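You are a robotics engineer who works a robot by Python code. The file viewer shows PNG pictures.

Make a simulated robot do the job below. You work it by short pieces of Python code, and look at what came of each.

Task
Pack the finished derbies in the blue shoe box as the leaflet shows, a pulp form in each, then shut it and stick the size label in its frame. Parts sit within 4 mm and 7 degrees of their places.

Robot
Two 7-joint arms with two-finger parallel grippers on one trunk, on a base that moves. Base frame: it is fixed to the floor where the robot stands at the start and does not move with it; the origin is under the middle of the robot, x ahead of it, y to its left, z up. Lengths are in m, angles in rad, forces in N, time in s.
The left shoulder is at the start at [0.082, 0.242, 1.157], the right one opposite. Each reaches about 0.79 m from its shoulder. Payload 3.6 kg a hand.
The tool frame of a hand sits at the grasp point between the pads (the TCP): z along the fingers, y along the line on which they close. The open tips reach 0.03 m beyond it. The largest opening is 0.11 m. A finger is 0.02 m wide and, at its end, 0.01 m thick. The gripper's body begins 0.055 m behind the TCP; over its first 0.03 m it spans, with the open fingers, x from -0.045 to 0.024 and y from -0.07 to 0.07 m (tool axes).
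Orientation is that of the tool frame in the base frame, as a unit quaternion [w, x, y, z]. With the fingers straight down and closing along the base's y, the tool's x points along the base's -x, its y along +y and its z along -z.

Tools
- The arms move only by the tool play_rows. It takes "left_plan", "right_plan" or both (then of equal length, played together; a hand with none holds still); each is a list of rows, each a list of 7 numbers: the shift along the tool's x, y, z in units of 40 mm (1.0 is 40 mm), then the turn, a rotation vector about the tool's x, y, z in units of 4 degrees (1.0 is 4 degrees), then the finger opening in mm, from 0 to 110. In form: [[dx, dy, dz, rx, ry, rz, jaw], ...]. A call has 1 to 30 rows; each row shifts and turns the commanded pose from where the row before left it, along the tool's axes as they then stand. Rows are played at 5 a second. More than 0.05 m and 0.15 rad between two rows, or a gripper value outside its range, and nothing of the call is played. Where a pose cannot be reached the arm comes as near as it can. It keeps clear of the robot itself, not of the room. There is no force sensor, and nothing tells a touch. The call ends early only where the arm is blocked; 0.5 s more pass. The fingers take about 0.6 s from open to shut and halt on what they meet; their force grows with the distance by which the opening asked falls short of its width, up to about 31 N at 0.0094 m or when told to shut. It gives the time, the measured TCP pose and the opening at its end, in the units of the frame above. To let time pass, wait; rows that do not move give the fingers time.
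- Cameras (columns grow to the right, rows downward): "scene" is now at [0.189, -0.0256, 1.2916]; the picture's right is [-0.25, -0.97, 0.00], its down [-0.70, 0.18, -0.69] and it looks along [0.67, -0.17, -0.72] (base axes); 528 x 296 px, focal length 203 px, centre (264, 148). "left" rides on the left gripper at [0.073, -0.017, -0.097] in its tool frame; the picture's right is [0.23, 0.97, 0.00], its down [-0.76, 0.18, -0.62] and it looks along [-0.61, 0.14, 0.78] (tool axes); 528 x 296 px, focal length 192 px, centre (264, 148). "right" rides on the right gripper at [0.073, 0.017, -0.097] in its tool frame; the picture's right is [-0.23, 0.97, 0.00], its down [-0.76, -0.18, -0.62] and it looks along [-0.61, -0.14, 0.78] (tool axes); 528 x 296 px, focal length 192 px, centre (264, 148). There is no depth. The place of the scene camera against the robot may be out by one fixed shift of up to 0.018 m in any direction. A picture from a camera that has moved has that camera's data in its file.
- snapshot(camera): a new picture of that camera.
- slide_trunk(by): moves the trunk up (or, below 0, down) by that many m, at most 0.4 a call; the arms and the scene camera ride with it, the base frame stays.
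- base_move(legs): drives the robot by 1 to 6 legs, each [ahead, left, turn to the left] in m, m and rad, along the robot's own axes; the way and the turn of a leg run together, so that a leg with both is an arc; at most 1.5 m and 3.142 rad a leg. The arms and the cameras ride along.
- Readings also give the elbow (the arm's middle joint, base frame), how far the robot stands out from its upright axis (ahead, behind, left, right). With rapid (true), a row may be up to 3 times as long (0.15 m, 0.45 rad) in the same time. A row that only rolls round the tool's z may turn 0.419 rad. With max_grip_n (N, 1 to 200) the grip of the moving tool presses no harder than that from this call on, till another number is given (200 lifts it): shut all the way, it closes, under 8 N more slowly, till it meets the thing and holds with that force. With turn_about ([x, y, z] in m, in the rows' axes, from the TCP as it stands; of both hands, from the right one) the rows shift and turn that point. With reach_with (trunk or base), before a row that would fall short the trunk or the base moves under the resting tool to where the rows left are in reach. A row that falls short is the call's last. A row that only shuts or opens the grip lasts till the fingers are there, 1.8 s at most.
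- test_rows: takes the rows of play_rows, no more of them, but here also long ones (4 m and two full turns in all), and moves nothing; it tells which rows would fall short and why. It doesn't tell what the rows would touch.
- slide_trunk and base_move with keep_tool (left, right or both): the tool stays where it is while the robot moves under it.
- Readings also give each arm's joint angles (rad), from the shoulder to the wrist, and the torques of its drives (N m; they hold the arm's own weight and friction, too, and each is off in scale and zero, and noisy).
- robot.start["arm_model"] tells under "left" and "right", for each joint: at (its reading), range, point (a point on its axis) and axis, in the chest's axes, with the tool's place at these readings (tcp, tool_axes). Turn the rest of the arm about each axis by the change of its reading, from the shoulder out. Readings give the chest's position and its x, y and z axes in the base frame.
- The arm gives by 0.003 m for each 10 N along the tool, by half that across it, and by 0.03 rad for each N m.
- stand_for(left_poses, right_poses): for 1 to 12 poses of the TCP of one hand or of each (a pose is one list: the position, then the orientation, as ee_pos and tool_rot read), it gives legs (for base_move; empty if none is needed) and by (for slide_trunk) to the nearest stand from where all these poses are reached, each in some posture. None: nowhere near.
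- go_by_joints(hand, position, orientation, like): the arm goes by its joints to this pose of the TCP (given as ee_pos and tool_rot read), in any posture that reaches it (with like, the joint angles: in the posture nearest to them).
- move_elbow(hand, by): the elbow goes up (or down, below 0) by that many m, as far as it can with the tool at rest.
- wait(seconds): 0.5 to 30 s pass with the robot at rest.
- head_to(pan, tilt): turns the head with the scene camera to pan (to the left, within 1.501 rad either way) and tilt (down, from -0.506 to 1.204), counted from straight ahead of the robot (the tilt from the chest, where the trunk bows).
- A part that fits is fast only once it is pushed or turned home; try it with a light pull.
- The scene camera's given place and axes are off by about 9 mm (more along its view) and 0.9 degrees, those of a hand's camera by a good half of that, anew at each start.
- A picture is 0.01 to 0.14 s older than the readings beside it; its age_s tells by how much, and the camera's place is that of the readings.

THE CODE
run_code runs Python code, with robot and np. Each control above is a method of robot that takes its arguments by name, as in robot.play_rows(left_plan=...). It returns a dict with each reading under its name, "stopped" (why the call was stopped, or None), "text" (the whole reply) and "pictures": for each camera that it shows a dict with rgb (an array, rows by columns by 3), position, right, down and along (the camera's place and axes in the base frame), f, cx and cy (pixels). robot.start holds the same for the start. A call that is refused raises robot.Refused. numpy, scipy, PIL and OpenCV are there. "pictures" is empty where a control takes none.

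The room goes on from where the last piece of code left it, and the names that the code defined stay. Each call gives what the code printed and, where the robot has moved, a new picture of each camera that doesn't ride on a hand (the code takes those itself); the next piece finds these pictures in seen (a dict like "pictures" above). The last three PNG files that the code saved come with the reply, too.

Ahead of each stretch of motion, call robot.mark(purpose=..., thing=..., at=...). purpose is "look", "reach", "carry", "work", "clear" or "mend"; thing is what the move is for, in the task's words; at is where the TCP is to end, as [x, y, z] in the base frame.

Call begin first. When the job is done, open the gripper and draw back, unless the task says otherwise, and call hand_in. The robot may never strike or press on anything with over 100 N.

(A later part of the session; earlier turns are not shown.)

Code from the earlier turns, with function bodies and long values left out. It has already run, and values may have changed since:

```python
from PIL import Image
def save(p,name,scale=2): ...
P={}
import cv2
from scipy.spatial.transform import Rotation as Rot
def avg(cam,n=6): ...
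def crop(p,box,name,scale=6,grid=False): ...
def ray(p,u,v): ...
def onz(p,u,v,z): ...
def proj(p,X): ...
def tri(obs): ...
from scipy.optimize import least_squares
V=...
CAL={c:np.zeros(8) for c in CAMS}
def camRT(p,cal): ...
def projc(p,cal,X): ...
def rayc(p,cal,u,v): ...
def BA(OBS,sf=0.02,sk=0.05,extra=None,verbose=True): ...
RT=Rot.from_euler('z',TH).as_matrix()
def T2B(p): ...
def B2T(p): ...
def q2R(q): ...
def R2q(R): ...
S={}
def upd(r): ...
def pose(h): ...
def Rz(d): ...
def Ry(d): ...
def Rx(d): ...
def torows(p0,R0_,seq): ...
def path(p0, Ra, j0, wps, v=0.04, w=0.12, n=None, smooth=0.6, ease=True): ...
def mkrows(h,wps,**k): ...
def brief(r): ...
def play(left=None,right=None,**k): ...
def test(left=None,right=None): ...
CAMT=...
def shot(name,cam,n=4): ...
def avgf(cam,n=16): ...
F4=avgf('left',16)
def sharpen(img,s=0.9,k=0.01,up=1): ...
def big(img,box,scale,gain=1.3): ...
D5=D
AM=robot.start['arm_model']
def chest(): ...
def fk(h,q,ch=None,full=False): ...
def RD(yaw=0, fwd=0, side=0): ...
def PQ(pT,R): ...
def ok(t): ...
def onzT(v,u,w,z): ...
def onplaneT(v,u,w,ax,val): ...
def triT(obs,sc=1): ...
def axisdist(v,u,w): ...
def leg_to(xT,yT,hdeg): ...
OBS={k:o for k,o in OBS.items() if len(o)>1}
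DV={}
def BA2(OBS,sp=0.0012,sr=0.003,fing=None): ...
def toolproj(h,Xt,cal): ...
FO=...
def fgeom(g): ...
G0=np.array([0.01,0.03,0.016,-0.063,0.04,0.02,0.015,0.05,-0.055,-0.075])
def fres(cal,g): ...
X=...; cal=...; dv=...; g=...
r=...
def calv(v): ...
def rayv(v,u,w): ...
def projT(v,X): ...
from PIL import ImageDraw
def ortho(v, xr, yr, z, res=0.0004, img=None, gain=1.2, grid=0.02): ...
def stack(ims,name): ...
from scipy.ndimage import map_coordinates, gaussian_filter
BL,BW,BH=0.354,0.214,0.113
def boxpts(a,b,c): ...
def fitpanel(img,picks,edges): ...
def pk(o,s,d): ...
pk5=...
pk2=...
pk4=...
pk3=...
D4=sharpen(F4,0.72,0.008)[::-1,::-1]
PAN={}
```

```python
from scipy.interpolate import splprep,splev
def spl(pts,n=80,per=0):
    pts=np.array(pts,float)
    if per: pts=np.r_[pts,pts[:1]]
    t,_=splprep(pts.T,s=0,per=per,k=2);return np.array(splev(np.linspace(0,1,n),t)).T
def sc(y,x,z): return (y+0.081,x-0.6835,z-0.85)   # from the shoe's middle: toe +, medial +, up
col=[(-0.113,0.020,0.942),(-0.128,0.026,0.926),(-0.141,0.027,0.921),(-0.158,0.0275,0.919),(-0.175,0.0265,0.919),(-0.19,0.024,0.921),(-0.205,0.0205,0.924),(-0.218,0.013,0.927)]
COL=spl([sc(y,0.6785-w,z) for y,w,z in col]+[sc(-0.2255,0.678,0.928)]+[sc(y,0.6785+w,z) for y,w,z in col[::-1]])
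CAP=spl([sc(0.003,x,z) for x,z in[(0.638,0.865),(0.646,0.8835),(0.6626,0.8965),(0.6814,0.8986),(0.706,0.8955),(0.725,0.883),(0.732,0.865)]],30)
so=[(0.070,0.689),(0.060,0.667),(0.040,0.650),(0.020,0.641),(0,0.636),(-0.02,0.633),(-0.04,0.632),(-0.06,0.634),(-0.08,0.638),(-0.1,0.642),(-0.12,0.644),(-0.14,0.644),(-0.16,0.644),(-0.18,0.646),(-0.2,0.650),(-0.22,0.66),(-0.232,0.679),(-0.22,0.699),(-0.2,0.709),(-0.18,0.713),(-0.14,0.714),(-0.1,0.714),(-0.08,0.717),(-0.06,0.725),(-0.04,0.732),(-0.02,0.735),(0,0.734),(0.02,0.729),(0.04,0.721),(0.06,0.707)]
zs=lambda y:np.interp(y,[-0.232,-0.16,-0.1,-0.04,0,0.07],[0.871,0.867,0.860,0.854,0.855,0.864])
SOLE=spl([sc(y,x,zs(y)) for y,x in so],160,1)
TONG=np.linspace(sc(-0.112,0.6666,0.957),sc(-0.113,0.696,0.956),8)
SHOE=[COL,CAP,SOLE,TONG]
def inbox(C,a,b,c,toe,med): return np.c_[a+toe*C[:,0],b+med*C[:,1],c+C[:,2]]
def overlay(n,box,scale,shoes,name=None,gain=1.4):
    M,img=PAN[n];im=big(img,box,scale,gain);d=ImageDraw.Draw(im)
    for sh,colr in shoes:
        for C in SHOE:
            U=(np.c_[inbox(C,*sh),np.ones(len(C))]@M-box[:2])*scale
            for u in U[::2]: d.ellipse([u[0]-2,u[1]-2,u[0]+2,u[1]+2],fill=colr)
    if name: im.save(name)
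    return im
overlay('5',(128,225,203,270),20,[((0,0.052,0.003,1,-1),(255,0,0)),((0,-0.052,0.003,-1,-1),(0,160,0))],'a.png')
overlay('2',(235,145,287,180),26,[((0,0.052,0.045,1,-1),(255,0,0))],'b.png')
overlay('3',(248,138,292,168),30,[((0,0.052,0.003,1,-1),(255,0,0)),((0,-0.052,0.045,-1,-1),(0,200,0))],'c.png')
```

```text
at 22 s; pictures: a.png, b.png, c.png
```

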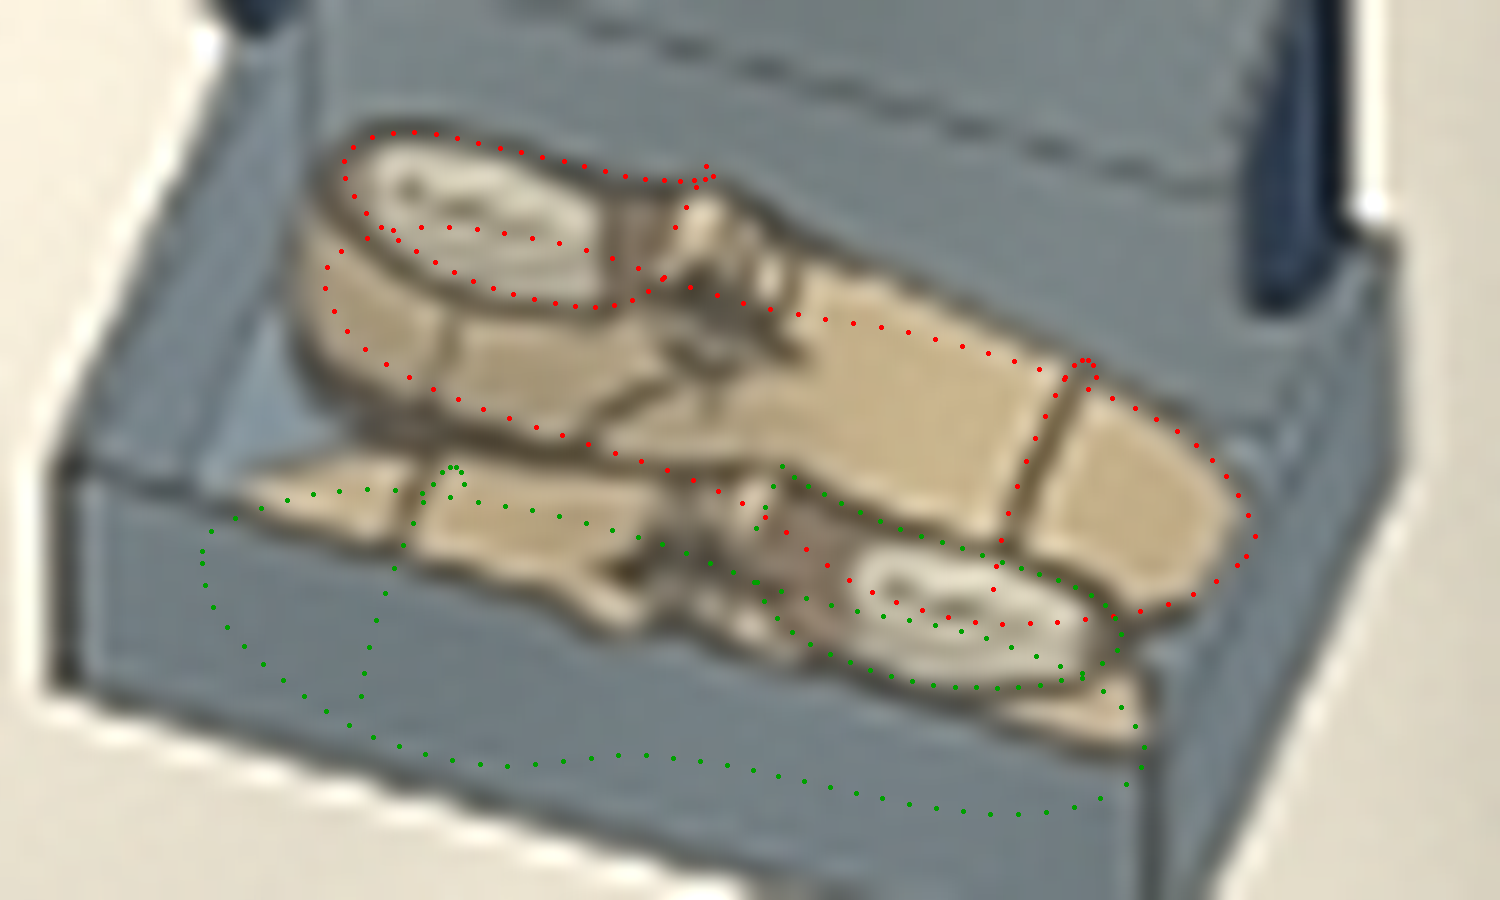

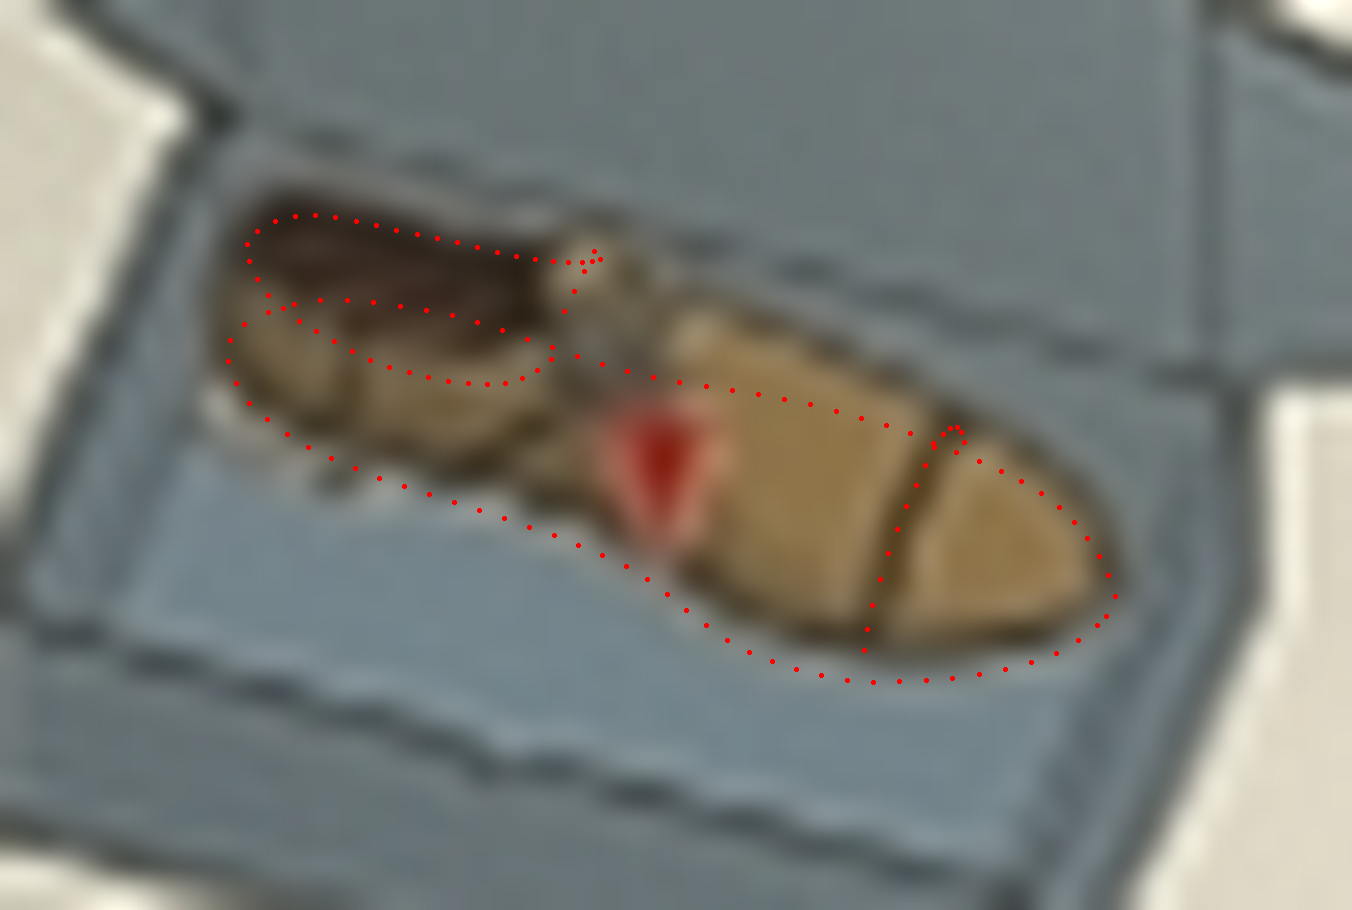

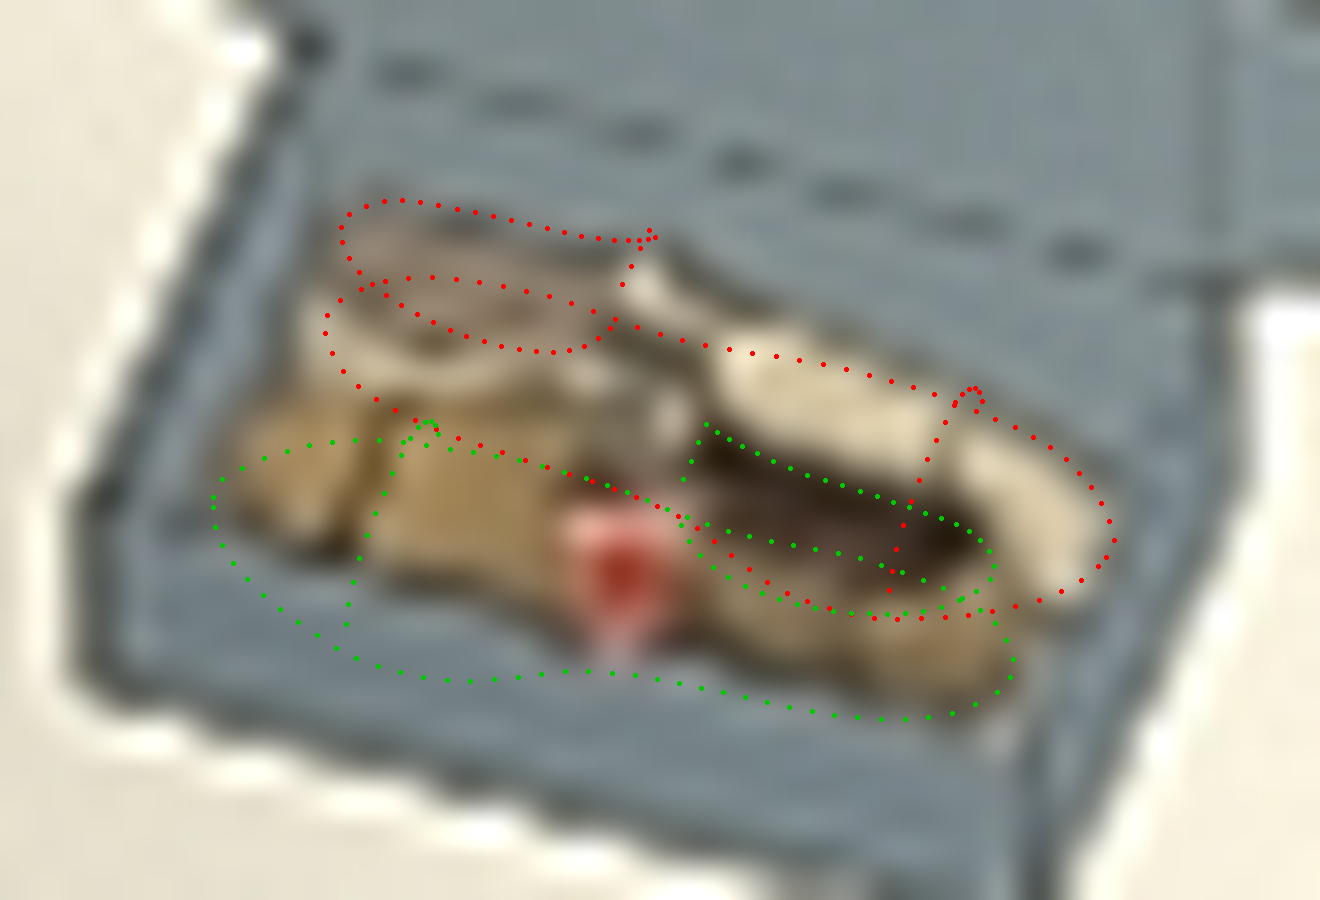

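```python
def ridgeimg(img):
    g=np.log(np.clip(img.mean(2),10,255));return gaussian_filter(g,0.4)-gaussian_filter(g,1.3)
def score(n,pts):
    M,img=PAN[n];U=np.c_[pts,np.ones(len(pts))]@M
    return map_coordinates(RID[n],[U[:,1]-0.5,U[:,0]-0.5],order=3,prefilter=False).mean()
RID={n:ridgeimg(PAN[n][1]) for n in PAN}
from scipy.optimize import minimize
for med in(-1,1):
    near=SOLE[(med*SOLE[:,1]<-0.02)&(SOLE[:,0]>-0.12)|(SOLE[:,0]>0.125)]
    C=np.r_[near,CAP[5:-5]]
    s=min([minimize(lambda x:score('2',inbox(C,x[0]/1e3,0.052,x[1]/1e3,1,med)),[0,c0],method='Nelder-Mead',options=dict(initial_simplex=[[0,c0],[2,c0],[0,c0+3]])) for c0 in(45,52,60)],key=lambda s:s.fun)
    print(med,s.x,s.fun)
    overlay('2',(235,145,287,180),26,[((s.x[0]/1e3,0.052,s.x[1]/1e3,1,med),(255,0,0))],'a.png' if med<0 else 'b.png')
for n in('5','4'):
  for toe,b0 in((1,52),(-1,-52)):
    for nm,C in(('collar',COL[8:-8]),('cap',CAP[8:-8]),('both',np.r_[COL[8:-8],CAP[8:-8]])):
        s=minimize(lambda x:score(n,inbox(C,x[0]/1e3,x[1]/1e3,0.003,toe,-1)),[0,b0],method='Nelder-Mead',options=dict(initial_simplex=[[0,b0],[1,b0],[0,b0+1]]));print(n,toe,nm,s.x,s.fun)
crop(P['s8'],(145,145,345,296),'c.png',7,True)
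```

```text
-1 [ 4.0145 65.7518] -0.13056756972887282
1 [ 8.8345 72.3394] -0.0935148400090993
5 1 collar [-6.1687 48.3808] -0.12440253377214522
5 1 cap [ 4.29   31.3723] -0.1819575639181415
5 1 both [ 1.6763 48.6408] -0.1051917588763174
5 -1 collar [  1.8189 -52.519 ] -0.14142256652583435
5 -1 cap [ -4.066  -33.6146] -0.11550048345550341
5 -1 both [ -0.8885 -52.4824] -0.11832068753210805
4 1 collar [ 3.4867 48.3729] -0.05850472116308918
4 1 cap [ 5.8479 56.2245] -0.08342696724650474
4 1 both [ 5.2813 48.9554] -0.0607986666725174
4 -1 collar [ -5.8178 -50.79  ] -0.06079764095115825
4 -1 cap [ -4.3028 -34.9874] -0.09581538490736638
4 -1 both [ -5.0118 -50.1827] -0.057065215166349555
at 22 s; pictures: a.png, b.png, c.png
```

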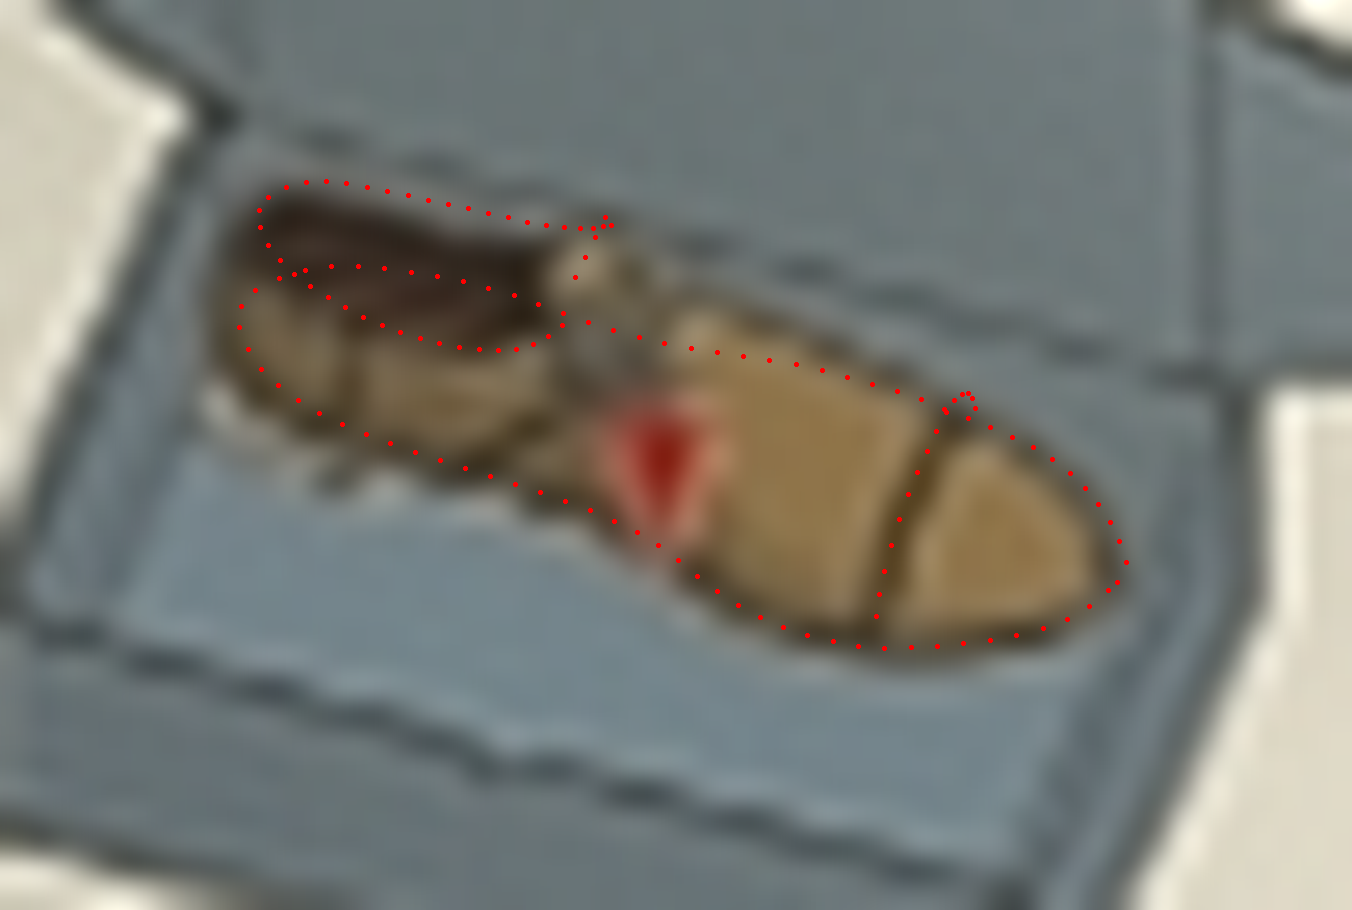

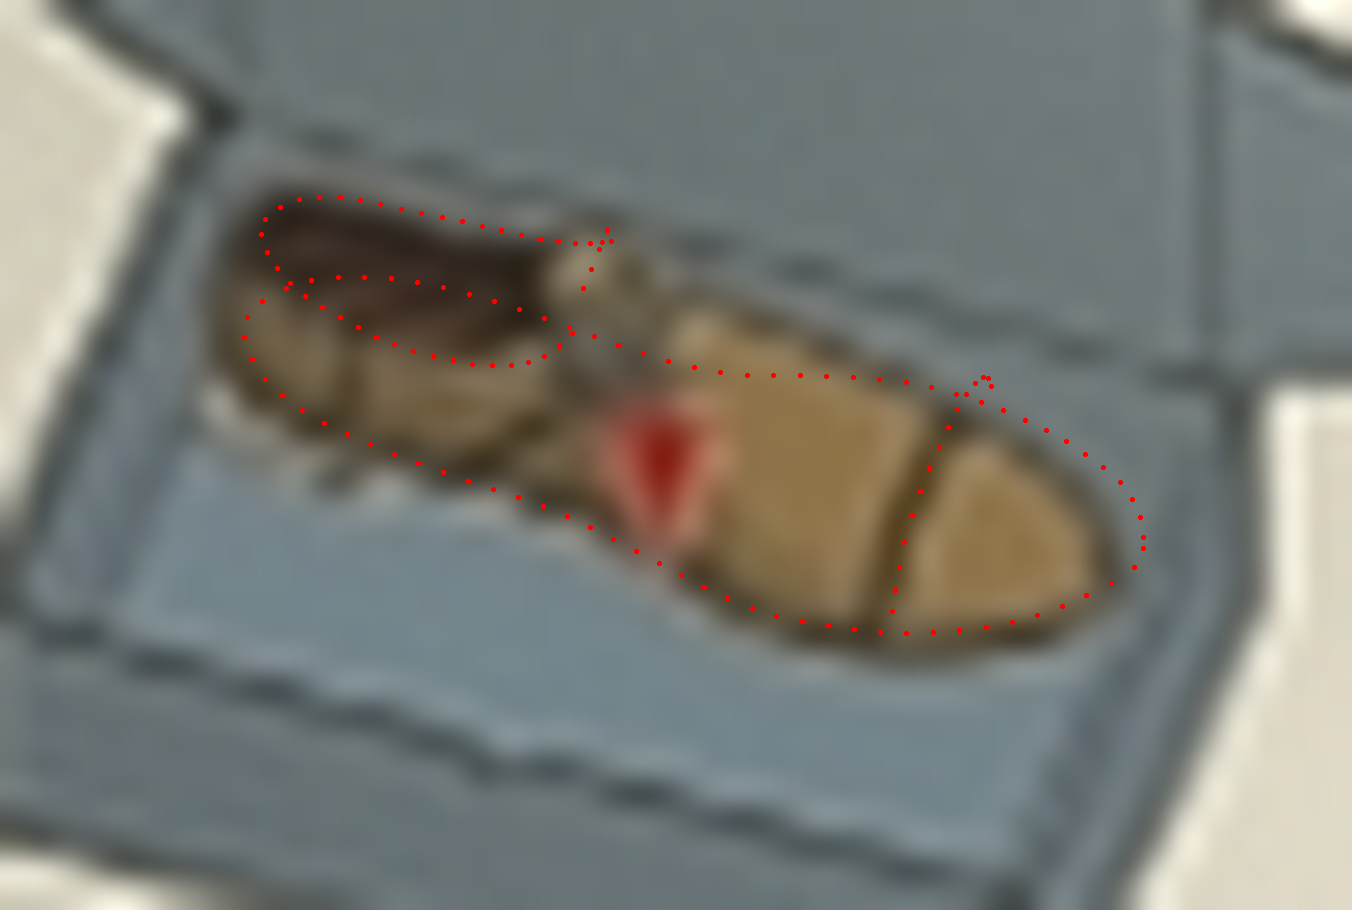

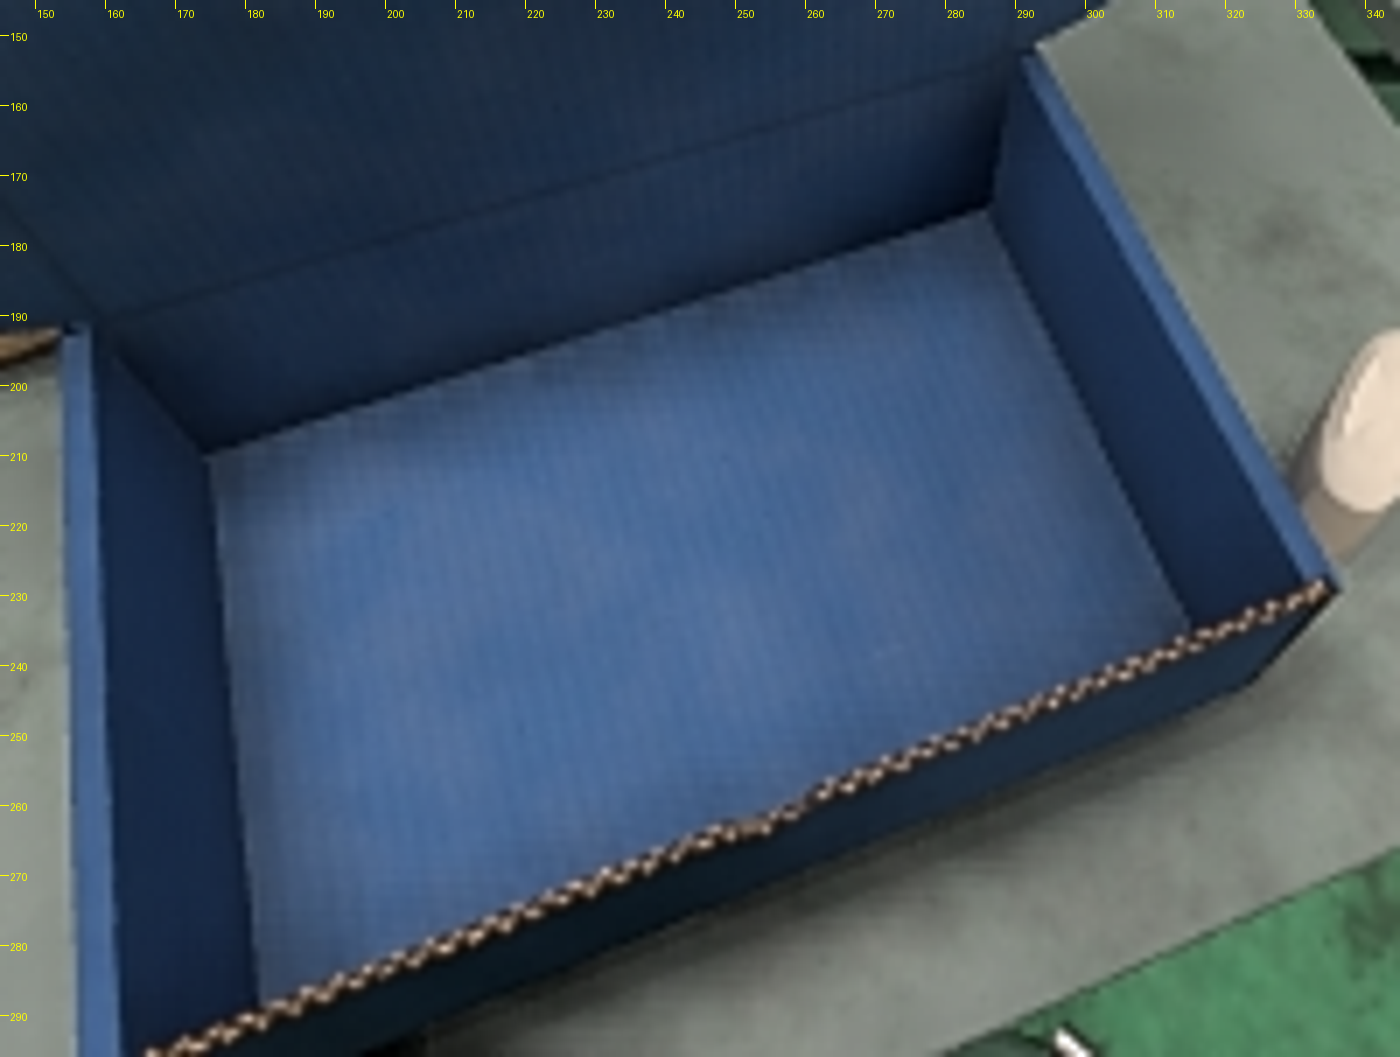

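```python
def swivel(pts):
    s,e,w=pts[1],pts[3],pts[5];u=(w-s)/np.linalg.norm(w-s);up=np.array([0,0,1.])-u*u[2];up/=np.linalg.norm(up);lf=np.cross(up,u)
    return np.degrees(np.arctan2((e-s)@lf,(e-s)@up))   # 0 = up, +90 = left
def ik(h,pT,R,q0,sw=None,ch=None):
    rg=np.array(AM[h]['range']);p=T2B(pT);q0=np.clip(np.array(q0,float),rg[:,0]+0.021,rg[:,1]-0.021)
    def f(q):
        a,Rr,pts,_=fk(h,q,ch,True)
        e=np.r_[(a-p)*1000,Rot.from_matrix(R.T@Rr).as_rotvec()*200,(q-q0)*0.05]
        if sw is not None: e=np.r_[e,((swivel(pts)-sw+180)%360-180)*0.1]
        return e
    s=least_squares(f,q0,bounds=(rg[:,0]+0.02,rg[:,1]-0.02));return s.x,np.linalg.norm(s.fun[:6])
def polyfill(poly,ax,val,step=0.008):
    from matplotlib.path import Path
    poly=np.array(poly);g=np.array([(a,b) for a in np.arange(poly[:,0].min(),poly[:,0].max()+step,step) for b in np.arange(poly[:,1].min(),poly[:,1].max()+step,step)])
    g=g[Path(poly).contains_points(g)];return g
def fill(poly,step=0.008):
    poly=np.array(poly,np.float32);g=[(a,b) for a in np.arange(poly[:,0].min(),poly[:,0].max(),step) for b in np.arange(poly[:,1].min(),poly[:,1].max(),step) if cv2.pointPolygonTest(poly,(float(a),float(b)),False)>=0]
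    return np.r_[g,np.concatenate([np.linspace(a,b,int(np.linalg.norm(a-b)/step)+2) for a,b in zip(poly,np.roll(poly,-1,0))])]
print('lid top',[onplaneT('s8',u/3,v/3,0,0.582) for u,v in[(262,238),(246,262),(885,133),(905,150),(321,380),(898,258),(250,558),(985,370)]])
lid=fill([(-0.2,0.96),(-0.14,1.0),(-0.102,1.07),(-0.102,1.127),(-0.2,1.166),(-0.203,1.275),(-0.535,1.275),(-0.535,1.168),(-0.637,1.127),(-0.637,1.07),(-0.6,1.0),(-0.538,0.96)])
LID=np.c_[np.full(len(lid),0.582),lid]
LEAF=np.array([[0.408+0.152*f,y,0.85+0.262*f] for f in np.linspace(0,1,30) for y in np.arange(-0.066,0.36,0.01)])
def segd(a,b,Q):
    t=np.clip((Q-a)@(b-a)/((b-a)@(b-a)),0,1);return np.linalg.norm(Q-a-t[:,None]*(b-a),axis=1).min()
def clear(h,q,ch=None):
    tcp,R,pts,_=fk(h,q,ch,True);pts=B2T(pts);tcp=B2T(tcp);o={}
    for nm,Q in(('lid',LID),('leaf',LEAF)):
        o[nm]=np.round([min(segd(pts[1],pts[3],Q),9),min(segd(pts[3],pts[4],Q),segd(pts[4],pts[5],Q)),segd(pts[5],tcp+(pts[5]-tcp)*0.3,Q)],3)
    return o,np.round(pts[3],3)
q=S['left_joint angles'];print(swivel(fk('left',q,full=True)[2]))
for nm,pT,R in(('grasp',[0.7062,-0.145,0.917],RD(-90,4)),('up',[0.68,-0.06,1.27],RD(-90,4)),('turned+',[0.5,-0.2,1.2],RD(90,-4)),('place+',[0.504,-0.305,0.92],RD(90,-4))):
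    for sw in(90,60,45,30):
        q0=list(q)
        qq,e=ik('left',pT,R,q0 if '+' not in nm else np.r_[q0[:6],2.5],sw);print(nm,sw,qq.round(2),round(e,2),clear('left',qq))
```

```text
lid top [array([ 0.582 , -0.2277,  1.2516]), array([ 0.582 , -0.2164,  1.2426]), array([ 0.582 , -0.5127,  1.2515]), array([ 0.582 , -0.5261,  1.2406]), array([ 0.582 , -0.2085,  1.1751]), array([ 0.582 , -0.5329,  1.1719]), array([ 0.582 , -0.1039,  1.0546]), array([ 0.582 , -0.6344,  1.0407])]
95.88728094624945
grasp 90 [ 1.37  0.45 -1.62  1.24  1.77 -1.52 -0.29] 0.0 ({'lid': array([0.181, 0.053, 0.111]), 'leaf': array([0.105, 0.041, 0.155])}, array([0.483, 0.039, 1.183]))
grasp 60 [ 1.67  0.36 -2.18  1.24  2.05 -1.13 -0.41] 0.0 ({'lid': array([0.191, 0.065, 0.111]), 'leaf': array([0.153, 0.086, 0.155])}, array([0.503, 0.016, 1.254]))
grasp 45 [ 1.78  0.26 -2.43  1.24  2.24 -0.95 -0.53] 0.0 ({'lid': array([0.196, 0.071, 0.111]), 'leaf': array([0.179, 0.1  , 0.155])}, array([ 0.509, -0.009,  1.284]))
grasp 30 [ 1.82  0.2  -2.55  1.24  2.35 -0.87 -0.6 ] 0.0 ({'lid': array([0.194, 0.073, 0.111]), 'leaf': array([0.191, 0.106, 0.155])}, array([ 0.51 , -0.024,  1.296]))
up 90 [ 2.05  0.67 -1.58  1.36  2.61 -2.28 -0.03] 0.0 ({'lid': array([0.335, 0.247, 0.179]), 'leaf': array([0.282, 0.282, 0.244])}, array([0.444, 0.101, 1.369]))
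up 60 [ 2.42  0.57 -2.22  1.36  2.74 -1.81 -0.42] 0.0 ({'lid': array([0.351, 0.248, 0.179]), 'leaf': array([0.35 , 0.349, 0.244])}, array([0.413, 0.078, 1.446]))
up 45 [ 2.52  0.49 -2.43  1.36  2.84 -1.68 -0.56] 0.03 ({'lid': array([0.353, 0.248, 0.179]), 'leaf': array([0.364, 0.358, 0.244])}, array([0.403, 0.059, 1.47 ]))
up 30 [ 2.52  0.49 -2.43  1.36  2.84 -1.68 -0.56] 0.13 ({'lid': array([0.353, 0.248, 0.179]), 'leaf': array([0.364, 0.358, 0.244])}, array([0.403, 0.059, 1.47 ]))
turned+ 90 [ 2.68  0.37 -2.33  2.06  2.83 -1.29  2.98] 0.24 ({'lid': array([0.362, 0.134, 0.077]), 'leaf': array([0.382, 0.312, 0.205])}, array([0.374, 0.023, 1.512]))
turned+ 60 [ 2.68  0.37 -2.33  2.06  2.83 -1.29  2.98] 0.1 ({'lid': array([0.362, 0.134, 0.077]), 'leaf': array([0.382, 0.312, 0.205])}, array([0.374, 0.022, 1.512]))
turned+ 45 [ 2.68  0.37 -2.33  2.06  2.83 -1.28  2.98] 0.03 ({'lid': array([0.362, 0.134, 0.077]), 'leaf': array([0.382, 0.312, 0.205])}, array([0.374, 0.022, 1.512]))
turned+ 30 [ 2.7   0.35 -2.35  2.06  2.84 -1.27  2.95] 0.05 ({'lid': array([0.363, 0.134, 0.077]), 'leaf': array([0.383, 0.312, 0.205])}, array([0.371, 0.018, 1.516]))
place+ 90 [ 2.02 -0.2  -2.55  1.73  2.42 -0.64  2.98] 14.58 ({'lid': array([0.13, 0.05, 0.05]), 'leaf': array([0.261, 0.207, 0.239])}, array([ 0.493, -0.148,  1.352]))
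place+ 60 [ 2.02 -0.2  -2.55  1.73  2.42 -0.64  2.98] 14.58 ({'lid': array([0.13, 0.05, 0.05]), 'leaf': array([0.262, 0.207, 0.239])}, array([ 0.493, -0.148,  1.352]))
place+ 45 [ 2.02 -0.2  -2.55  1.73  2.42 -0.64  2.98] 14.58 ({'lid': array([0.13, 0.05, 0.05]), 'leaf': array([0.262, 0.207, 0.239])}, array([ 0.493, -0.148,  1.352]))
place+ 30 [ 2.02 -0.2  -2.55  1.73  2.42 -0.64  2.98] 14.58 ({'lid': array([0.13, 0.05, 0.05]), 'leaf': array([0.262, 0.207, 0.239])}, array([ 0.493, -0.148,  1.352]))
at 22 s; pictures: none, as the robot has not moved
```

```python
lid=fill([(-0.2,0.96),(-0.14,1.0),(-0.102,1.05),(-0.102,1.127),(-0.2,1.168),(-0.205,1.174),(-0.21,1.24),(-0.225,1.253),(-0.513,1.253),(-0.528,1.24),(-0.535,1.168),(-0.637,1.127),(-0.637,1.04),(-0.6,1.0),(-0.538,0.96)])
LID=np.c_[np.full(len(lid),0.582),lid]
for nm,pT,R,q7 in(('mid',[0.54,-0.02,1.27],RD(-180,0),-1.5),('turned',[0.47,-0.08,1.25],RD(90,-4),-2.5),('over',[0.49,-0.305,1.08],RD(90,-4),-2.5),('place',[0.504,-0.305,0.92],RD(90,-4),-2.5)):
    for sw in(110,90,70,50):
        qq,e=ik('left',pT,R,np.r_[q[:6],q7],sw);print(nm,sw,round(swivel(fk('left',qq,full=True)[2])),qq.round(2),round(e,2),clear('left',qq))
```

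```text
mid 110 86 [ 2.39  1.03 -1.84  1.92  2.84 -2.23 -1.45] 0.29 ({'lid': array([0.395, 0.294, 0.213]), 'leaf': array([0.347, 0.335, 0.216])}, array([0.346, 0.182, 1.386]))
mid 90 86 [ 2.39  1.03 -1.85  1.92  2.84 -2.23 -1.45] 0.05 ({'lid': array([0.395, 0.294, 0.213]), 'leaf': array([0.348, 0.336, 0.216])}, array([0.345, 0.181, 1.387]))
mid 70 70 [ 2.74  0.92 -2.31  1.92  2.8  -1.92 -1.75] 0.0 ({'lid': array([0.404, 0.294, 0.213]), 'leaf': array([0.384, 0.349, 0.216])}, array([0.317, 0.164, 1.441]))
mid 50 59 [ 2.89  0.8  -2.55  1.92  2.83 -1.74 -1.94] 0.03 ({'lid': array([0.406, 0.294, 0.213]), 'leaf': array([0.388, 0.349, 0.216])}, array([0.301, 0.142, 1.476]))
turned 110 73 [ 2.61  0.95 -2.05  2.2   2.84 -1.91 -2.98] 5.56 ({'lid': array([0.402, 0.255, 0.181]), 'leaf': array([0.376, 0.335, 0.211])}, array([0.331, 0.168, 1.425]))
turned 90 73 [ 2.61  0.95 -2.05  2.2   2.84 -1.91 -2.98] 5.56 ({'lid': array([0.402, 0.255, 0.181]), 'leaf': array([0.376, 0.335, 0.211])}, array([0.331, 0.168, 1.425]))
turned 70 73 [ 2.61  0.95 -2.05  2.2   2.84 -1.91 -2.98] 5.56 ({'lid': array([0.402, 0.255, 0.181]), 'leaf': array([0.376, 0.335, 0.211])}, array([0.331, 0.168, 1.425]))
turned 50 73 [ 2.61  0.95 -2.05  2.2   2.84 -1.91 -2.98] 5.56 ({'lid': array([0.402, 0.255, 0.181]), 'leaf': array([0.376, 0.335, 0.211])}, array([0.331, 0.167, 1.426]))
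over 110 110 [ 1.37  0.23 -1.29  1.96  2.36 -2.37 -2.13] 0.0 ({'lid': array([0.126, 0.069, 0.08 ]), 'leaf': array([0.096, 0.096, 0.249])}, array([ 0.502, -0.027,  1.189]))
over 90 90 [ 1.66  0.27 -1.57  1.96  2.26 -1.9  -2.4 ] 0.0 ({'lid': array([0.181, 0.07 , 0.08 ]), 'leaf': array([0.164, 0.162, 0.249])}, array([ 0.51 , -0.016,  1.269]))
over 70 70 [ 1.94  0.23 -1.85  1.96  2.27 -1.51 -2.63] 0.0 ({'lid': array([0.228, 0.08 , 0.08 ]), 'leaf': array([0.243, 0.224, 0.249])}, array([ 0.501, -0.026,  1.348]))
over 50 50 [ 2.2   0.12 -2.11  1.96  2.38 -1.16 -2.87] 0.0 ({'lid': array([0.257, 0.08 , 0.08 ]), 'leaf': array([0.309, 0.269, 0.249])}, array([ 0.476, -0.058,  1.418]))
place 110 110 [ 1.13  0.26 -1.5   1.78  1.77 -1.97 -2.57] 0.0 ({'lid': array([0.139, 0.065, 0.065]), 'leaf': array([0.079, 0.058, 0.239])}, array([ 0.47 , -0.019,  1.114]))
place 90 90 [ 1.4   0.24 -1.8   1.78  1.81 -1.61 -2.64] 0.0 ({'lid': array([0.125, 0.059, 0.065]), 'leaf': array([0.092, 0.069, 0.239])}, array([ 0.5  , -0.025,  1.182]))
place 70 70 [ 1.64  0.14 -2.08  1.78  1.87 -1.26 -2.73] 0.0 ({'lid': array([0.149, 0.053, 0.065]), 'leaf': array([0.146, 0.116, 0.239])}, array([ 0.514, -0.052,  1.25 ]))
place 50 50 [ 1.85 -0.01 -2.33  1.78  1.99 -0.92 -2.86] 0.0 ({'lid': array([0.151, 0.054, 0.065]), 'leaf': array([0.206, 0.169, 0.239])}, array([ 0.511, -0.096,  1.31 ]))
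at 22 s; pictures: none, as the robot has not moved
```

```python
def st(h):
    q=S[h+'_joint angles'];print(h,'swivel',round(swivel(fk(h,q,full=True)[2])),clear(h,q))
def shot(name,cam,n=4):
    p=avg(cam,n);P[name]=p;V[name]=(cam,p);return p
robot.mark(purpose='reach',thing='left derby',at=list(T2B([0.7062,-0.145,0.917])))
r=upd(robot.move_elbow(hand='left',by=0.10));brief(r);st('left')
L=mkrows('left',[(T2B([0.702,-0.143,1.0]),RD(-90,3),34)],v=0.035)
t=test(L)
if ok(t):
    r=play(L);st('left')
    save(shot('l9','left',8),'a.png',3);save(shot('s9','scene',4),'b.png',3)
```

```text
t 23.9 stopped None
left T [ 0.7171 -0.051   1.091 ] open 0.1101 q [2.054, 0.553, -2.236, 1.285, 2.482, -1.506, -0.429] elbT [0.4661 0.0716 1.356 ]
right T [ 0.5735 -0.8728  1.1981] open 0.1101 q [2.0, 0.155, 1.613, 1.18, 0.424, 2.241, -0.728] elbT [ 0.4916 -0.6324  1.3617]
left swivel 58 ({'lid': array([0.305, 0.207, 0.146]), 'leaf': array([0.259, 0.212, 0.161])}, array([0.466, 0.073, 1.353]))
6 rows: every row is in reach
t 25.5 stopped None
left T [ 0.7014 -0.1433  0.9989] open 0.0346 q [1.829, 0.44, -2.11, 1.386, 2.154, -1.321, -0.33] elbT [0.4971 0.0408 1.2976]
right T [ 0.574  -0.8728  1.1977] open 0.1101 q [2.0, 0.155, 1.614, 1.18, 0.424, 2.241, -0.728] elbT [ 0.4916 -0.6324  1.3617]
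["left joints allow a turn about the tool's z of: [2.793, -3.491]"]
left swivel 63 ({'lid': array([0.238, 0.108, 0.112]), 'leaf': array([0.198, 0.138, 0.156])}, array([0.495, 0.038, 1.299]))
at 26 s; pictures: scene, a.png, b.png
```

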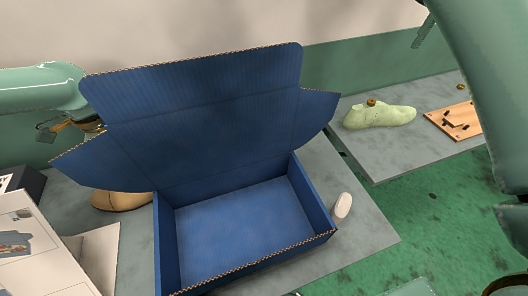

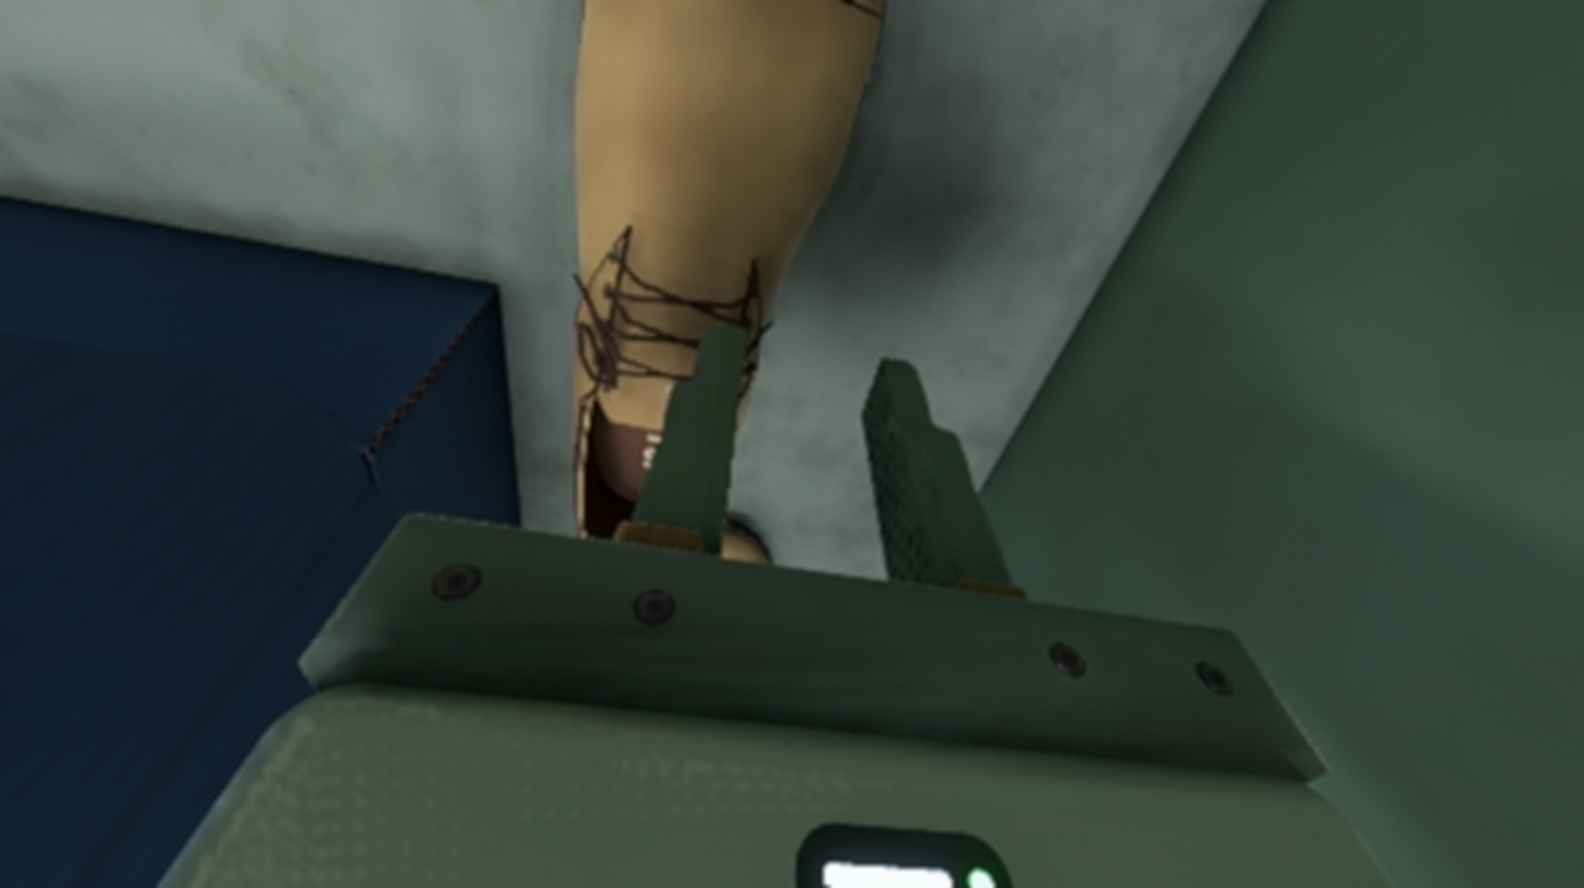

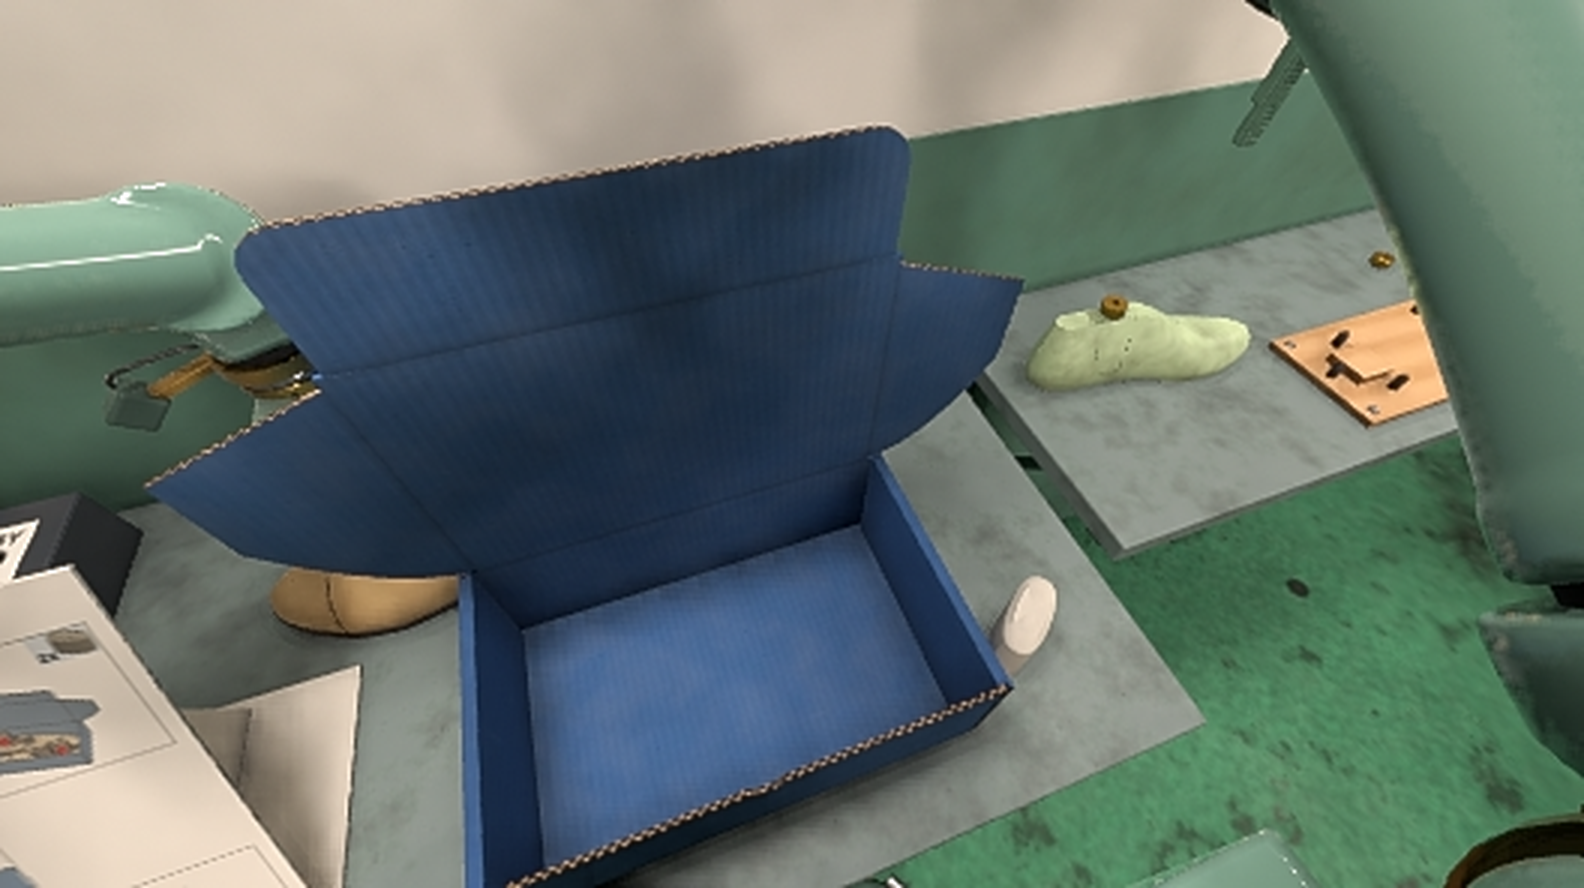

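```python
print('lace ends',onzT('l9',630/3,228/3,0.9265),onzT('l9',754/3,260/3,0.928))
print('tongue',onzT('l9',607/3,421/3,0.957))
print('toe',onzT('s9',272/3,597/3,0.87),onzT('s8',192/3,610/3,0.87))
print('box corner',onzT('l9',498/3,284/3,0.851))
stack([ortho(v,(0.62,0.75),(-0.37,0.11),0.858,0.0004) for v in('s8','s9','l9')],'a.png')
save(shot('r9','right',4),'b.png',3)
print(L)
```

```text
lace ends [ 0.651  -0.1293  0.9265] [ 0.6879 -0.1312  0.928 ]
tongue [ 0.6511 -0.1772  0.957 ]
toe [0.6824 0.0019 0.87  ] [0.6951 0.0717 0.87  ]
box corner [ 0.5856 -0.1928  0.851 ]
[[-0.2607393455967964, -0.0857332564293456, 0.27029964515060273, -0.09149629282224422, 5.585817081074901e-05, 0.2644479586069343, 101.01075268817205], [-0.4768992803890189, -0.15023618572369793, 0.49047433826441605, -0.16635689604044404, 0.00010156031056499929, 0.4808144701944265, 84.66666666666666], [-0.48177164457024335, -0.13983166989565007, 0.48878635232027884, -0.166356896040444, 0.00010156031056500161, 0.4808144701944268, 68.32258064516128], [-0.4862917466806168, -0.1292505996158542, 0.4872202081621299, -0.16635689604044415, 0.00010156031056500839, 0.4808144701944264, 51.978494623655905], [-0.3678404134385902, -0.08887974222494945, 0.3643334111174963, -0.12476767203033305, 7.617023292372226e-05, 0.3606108526458201, 39.72043010752688], [-0.17266808940271694, -0.03862220515947096, 0.16967247226816698, -0.058224913614155195, 3.554610869772209e-05, 0.168285064568049, 34.0]]
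at 26 s; pictures: a.png, b.png
```

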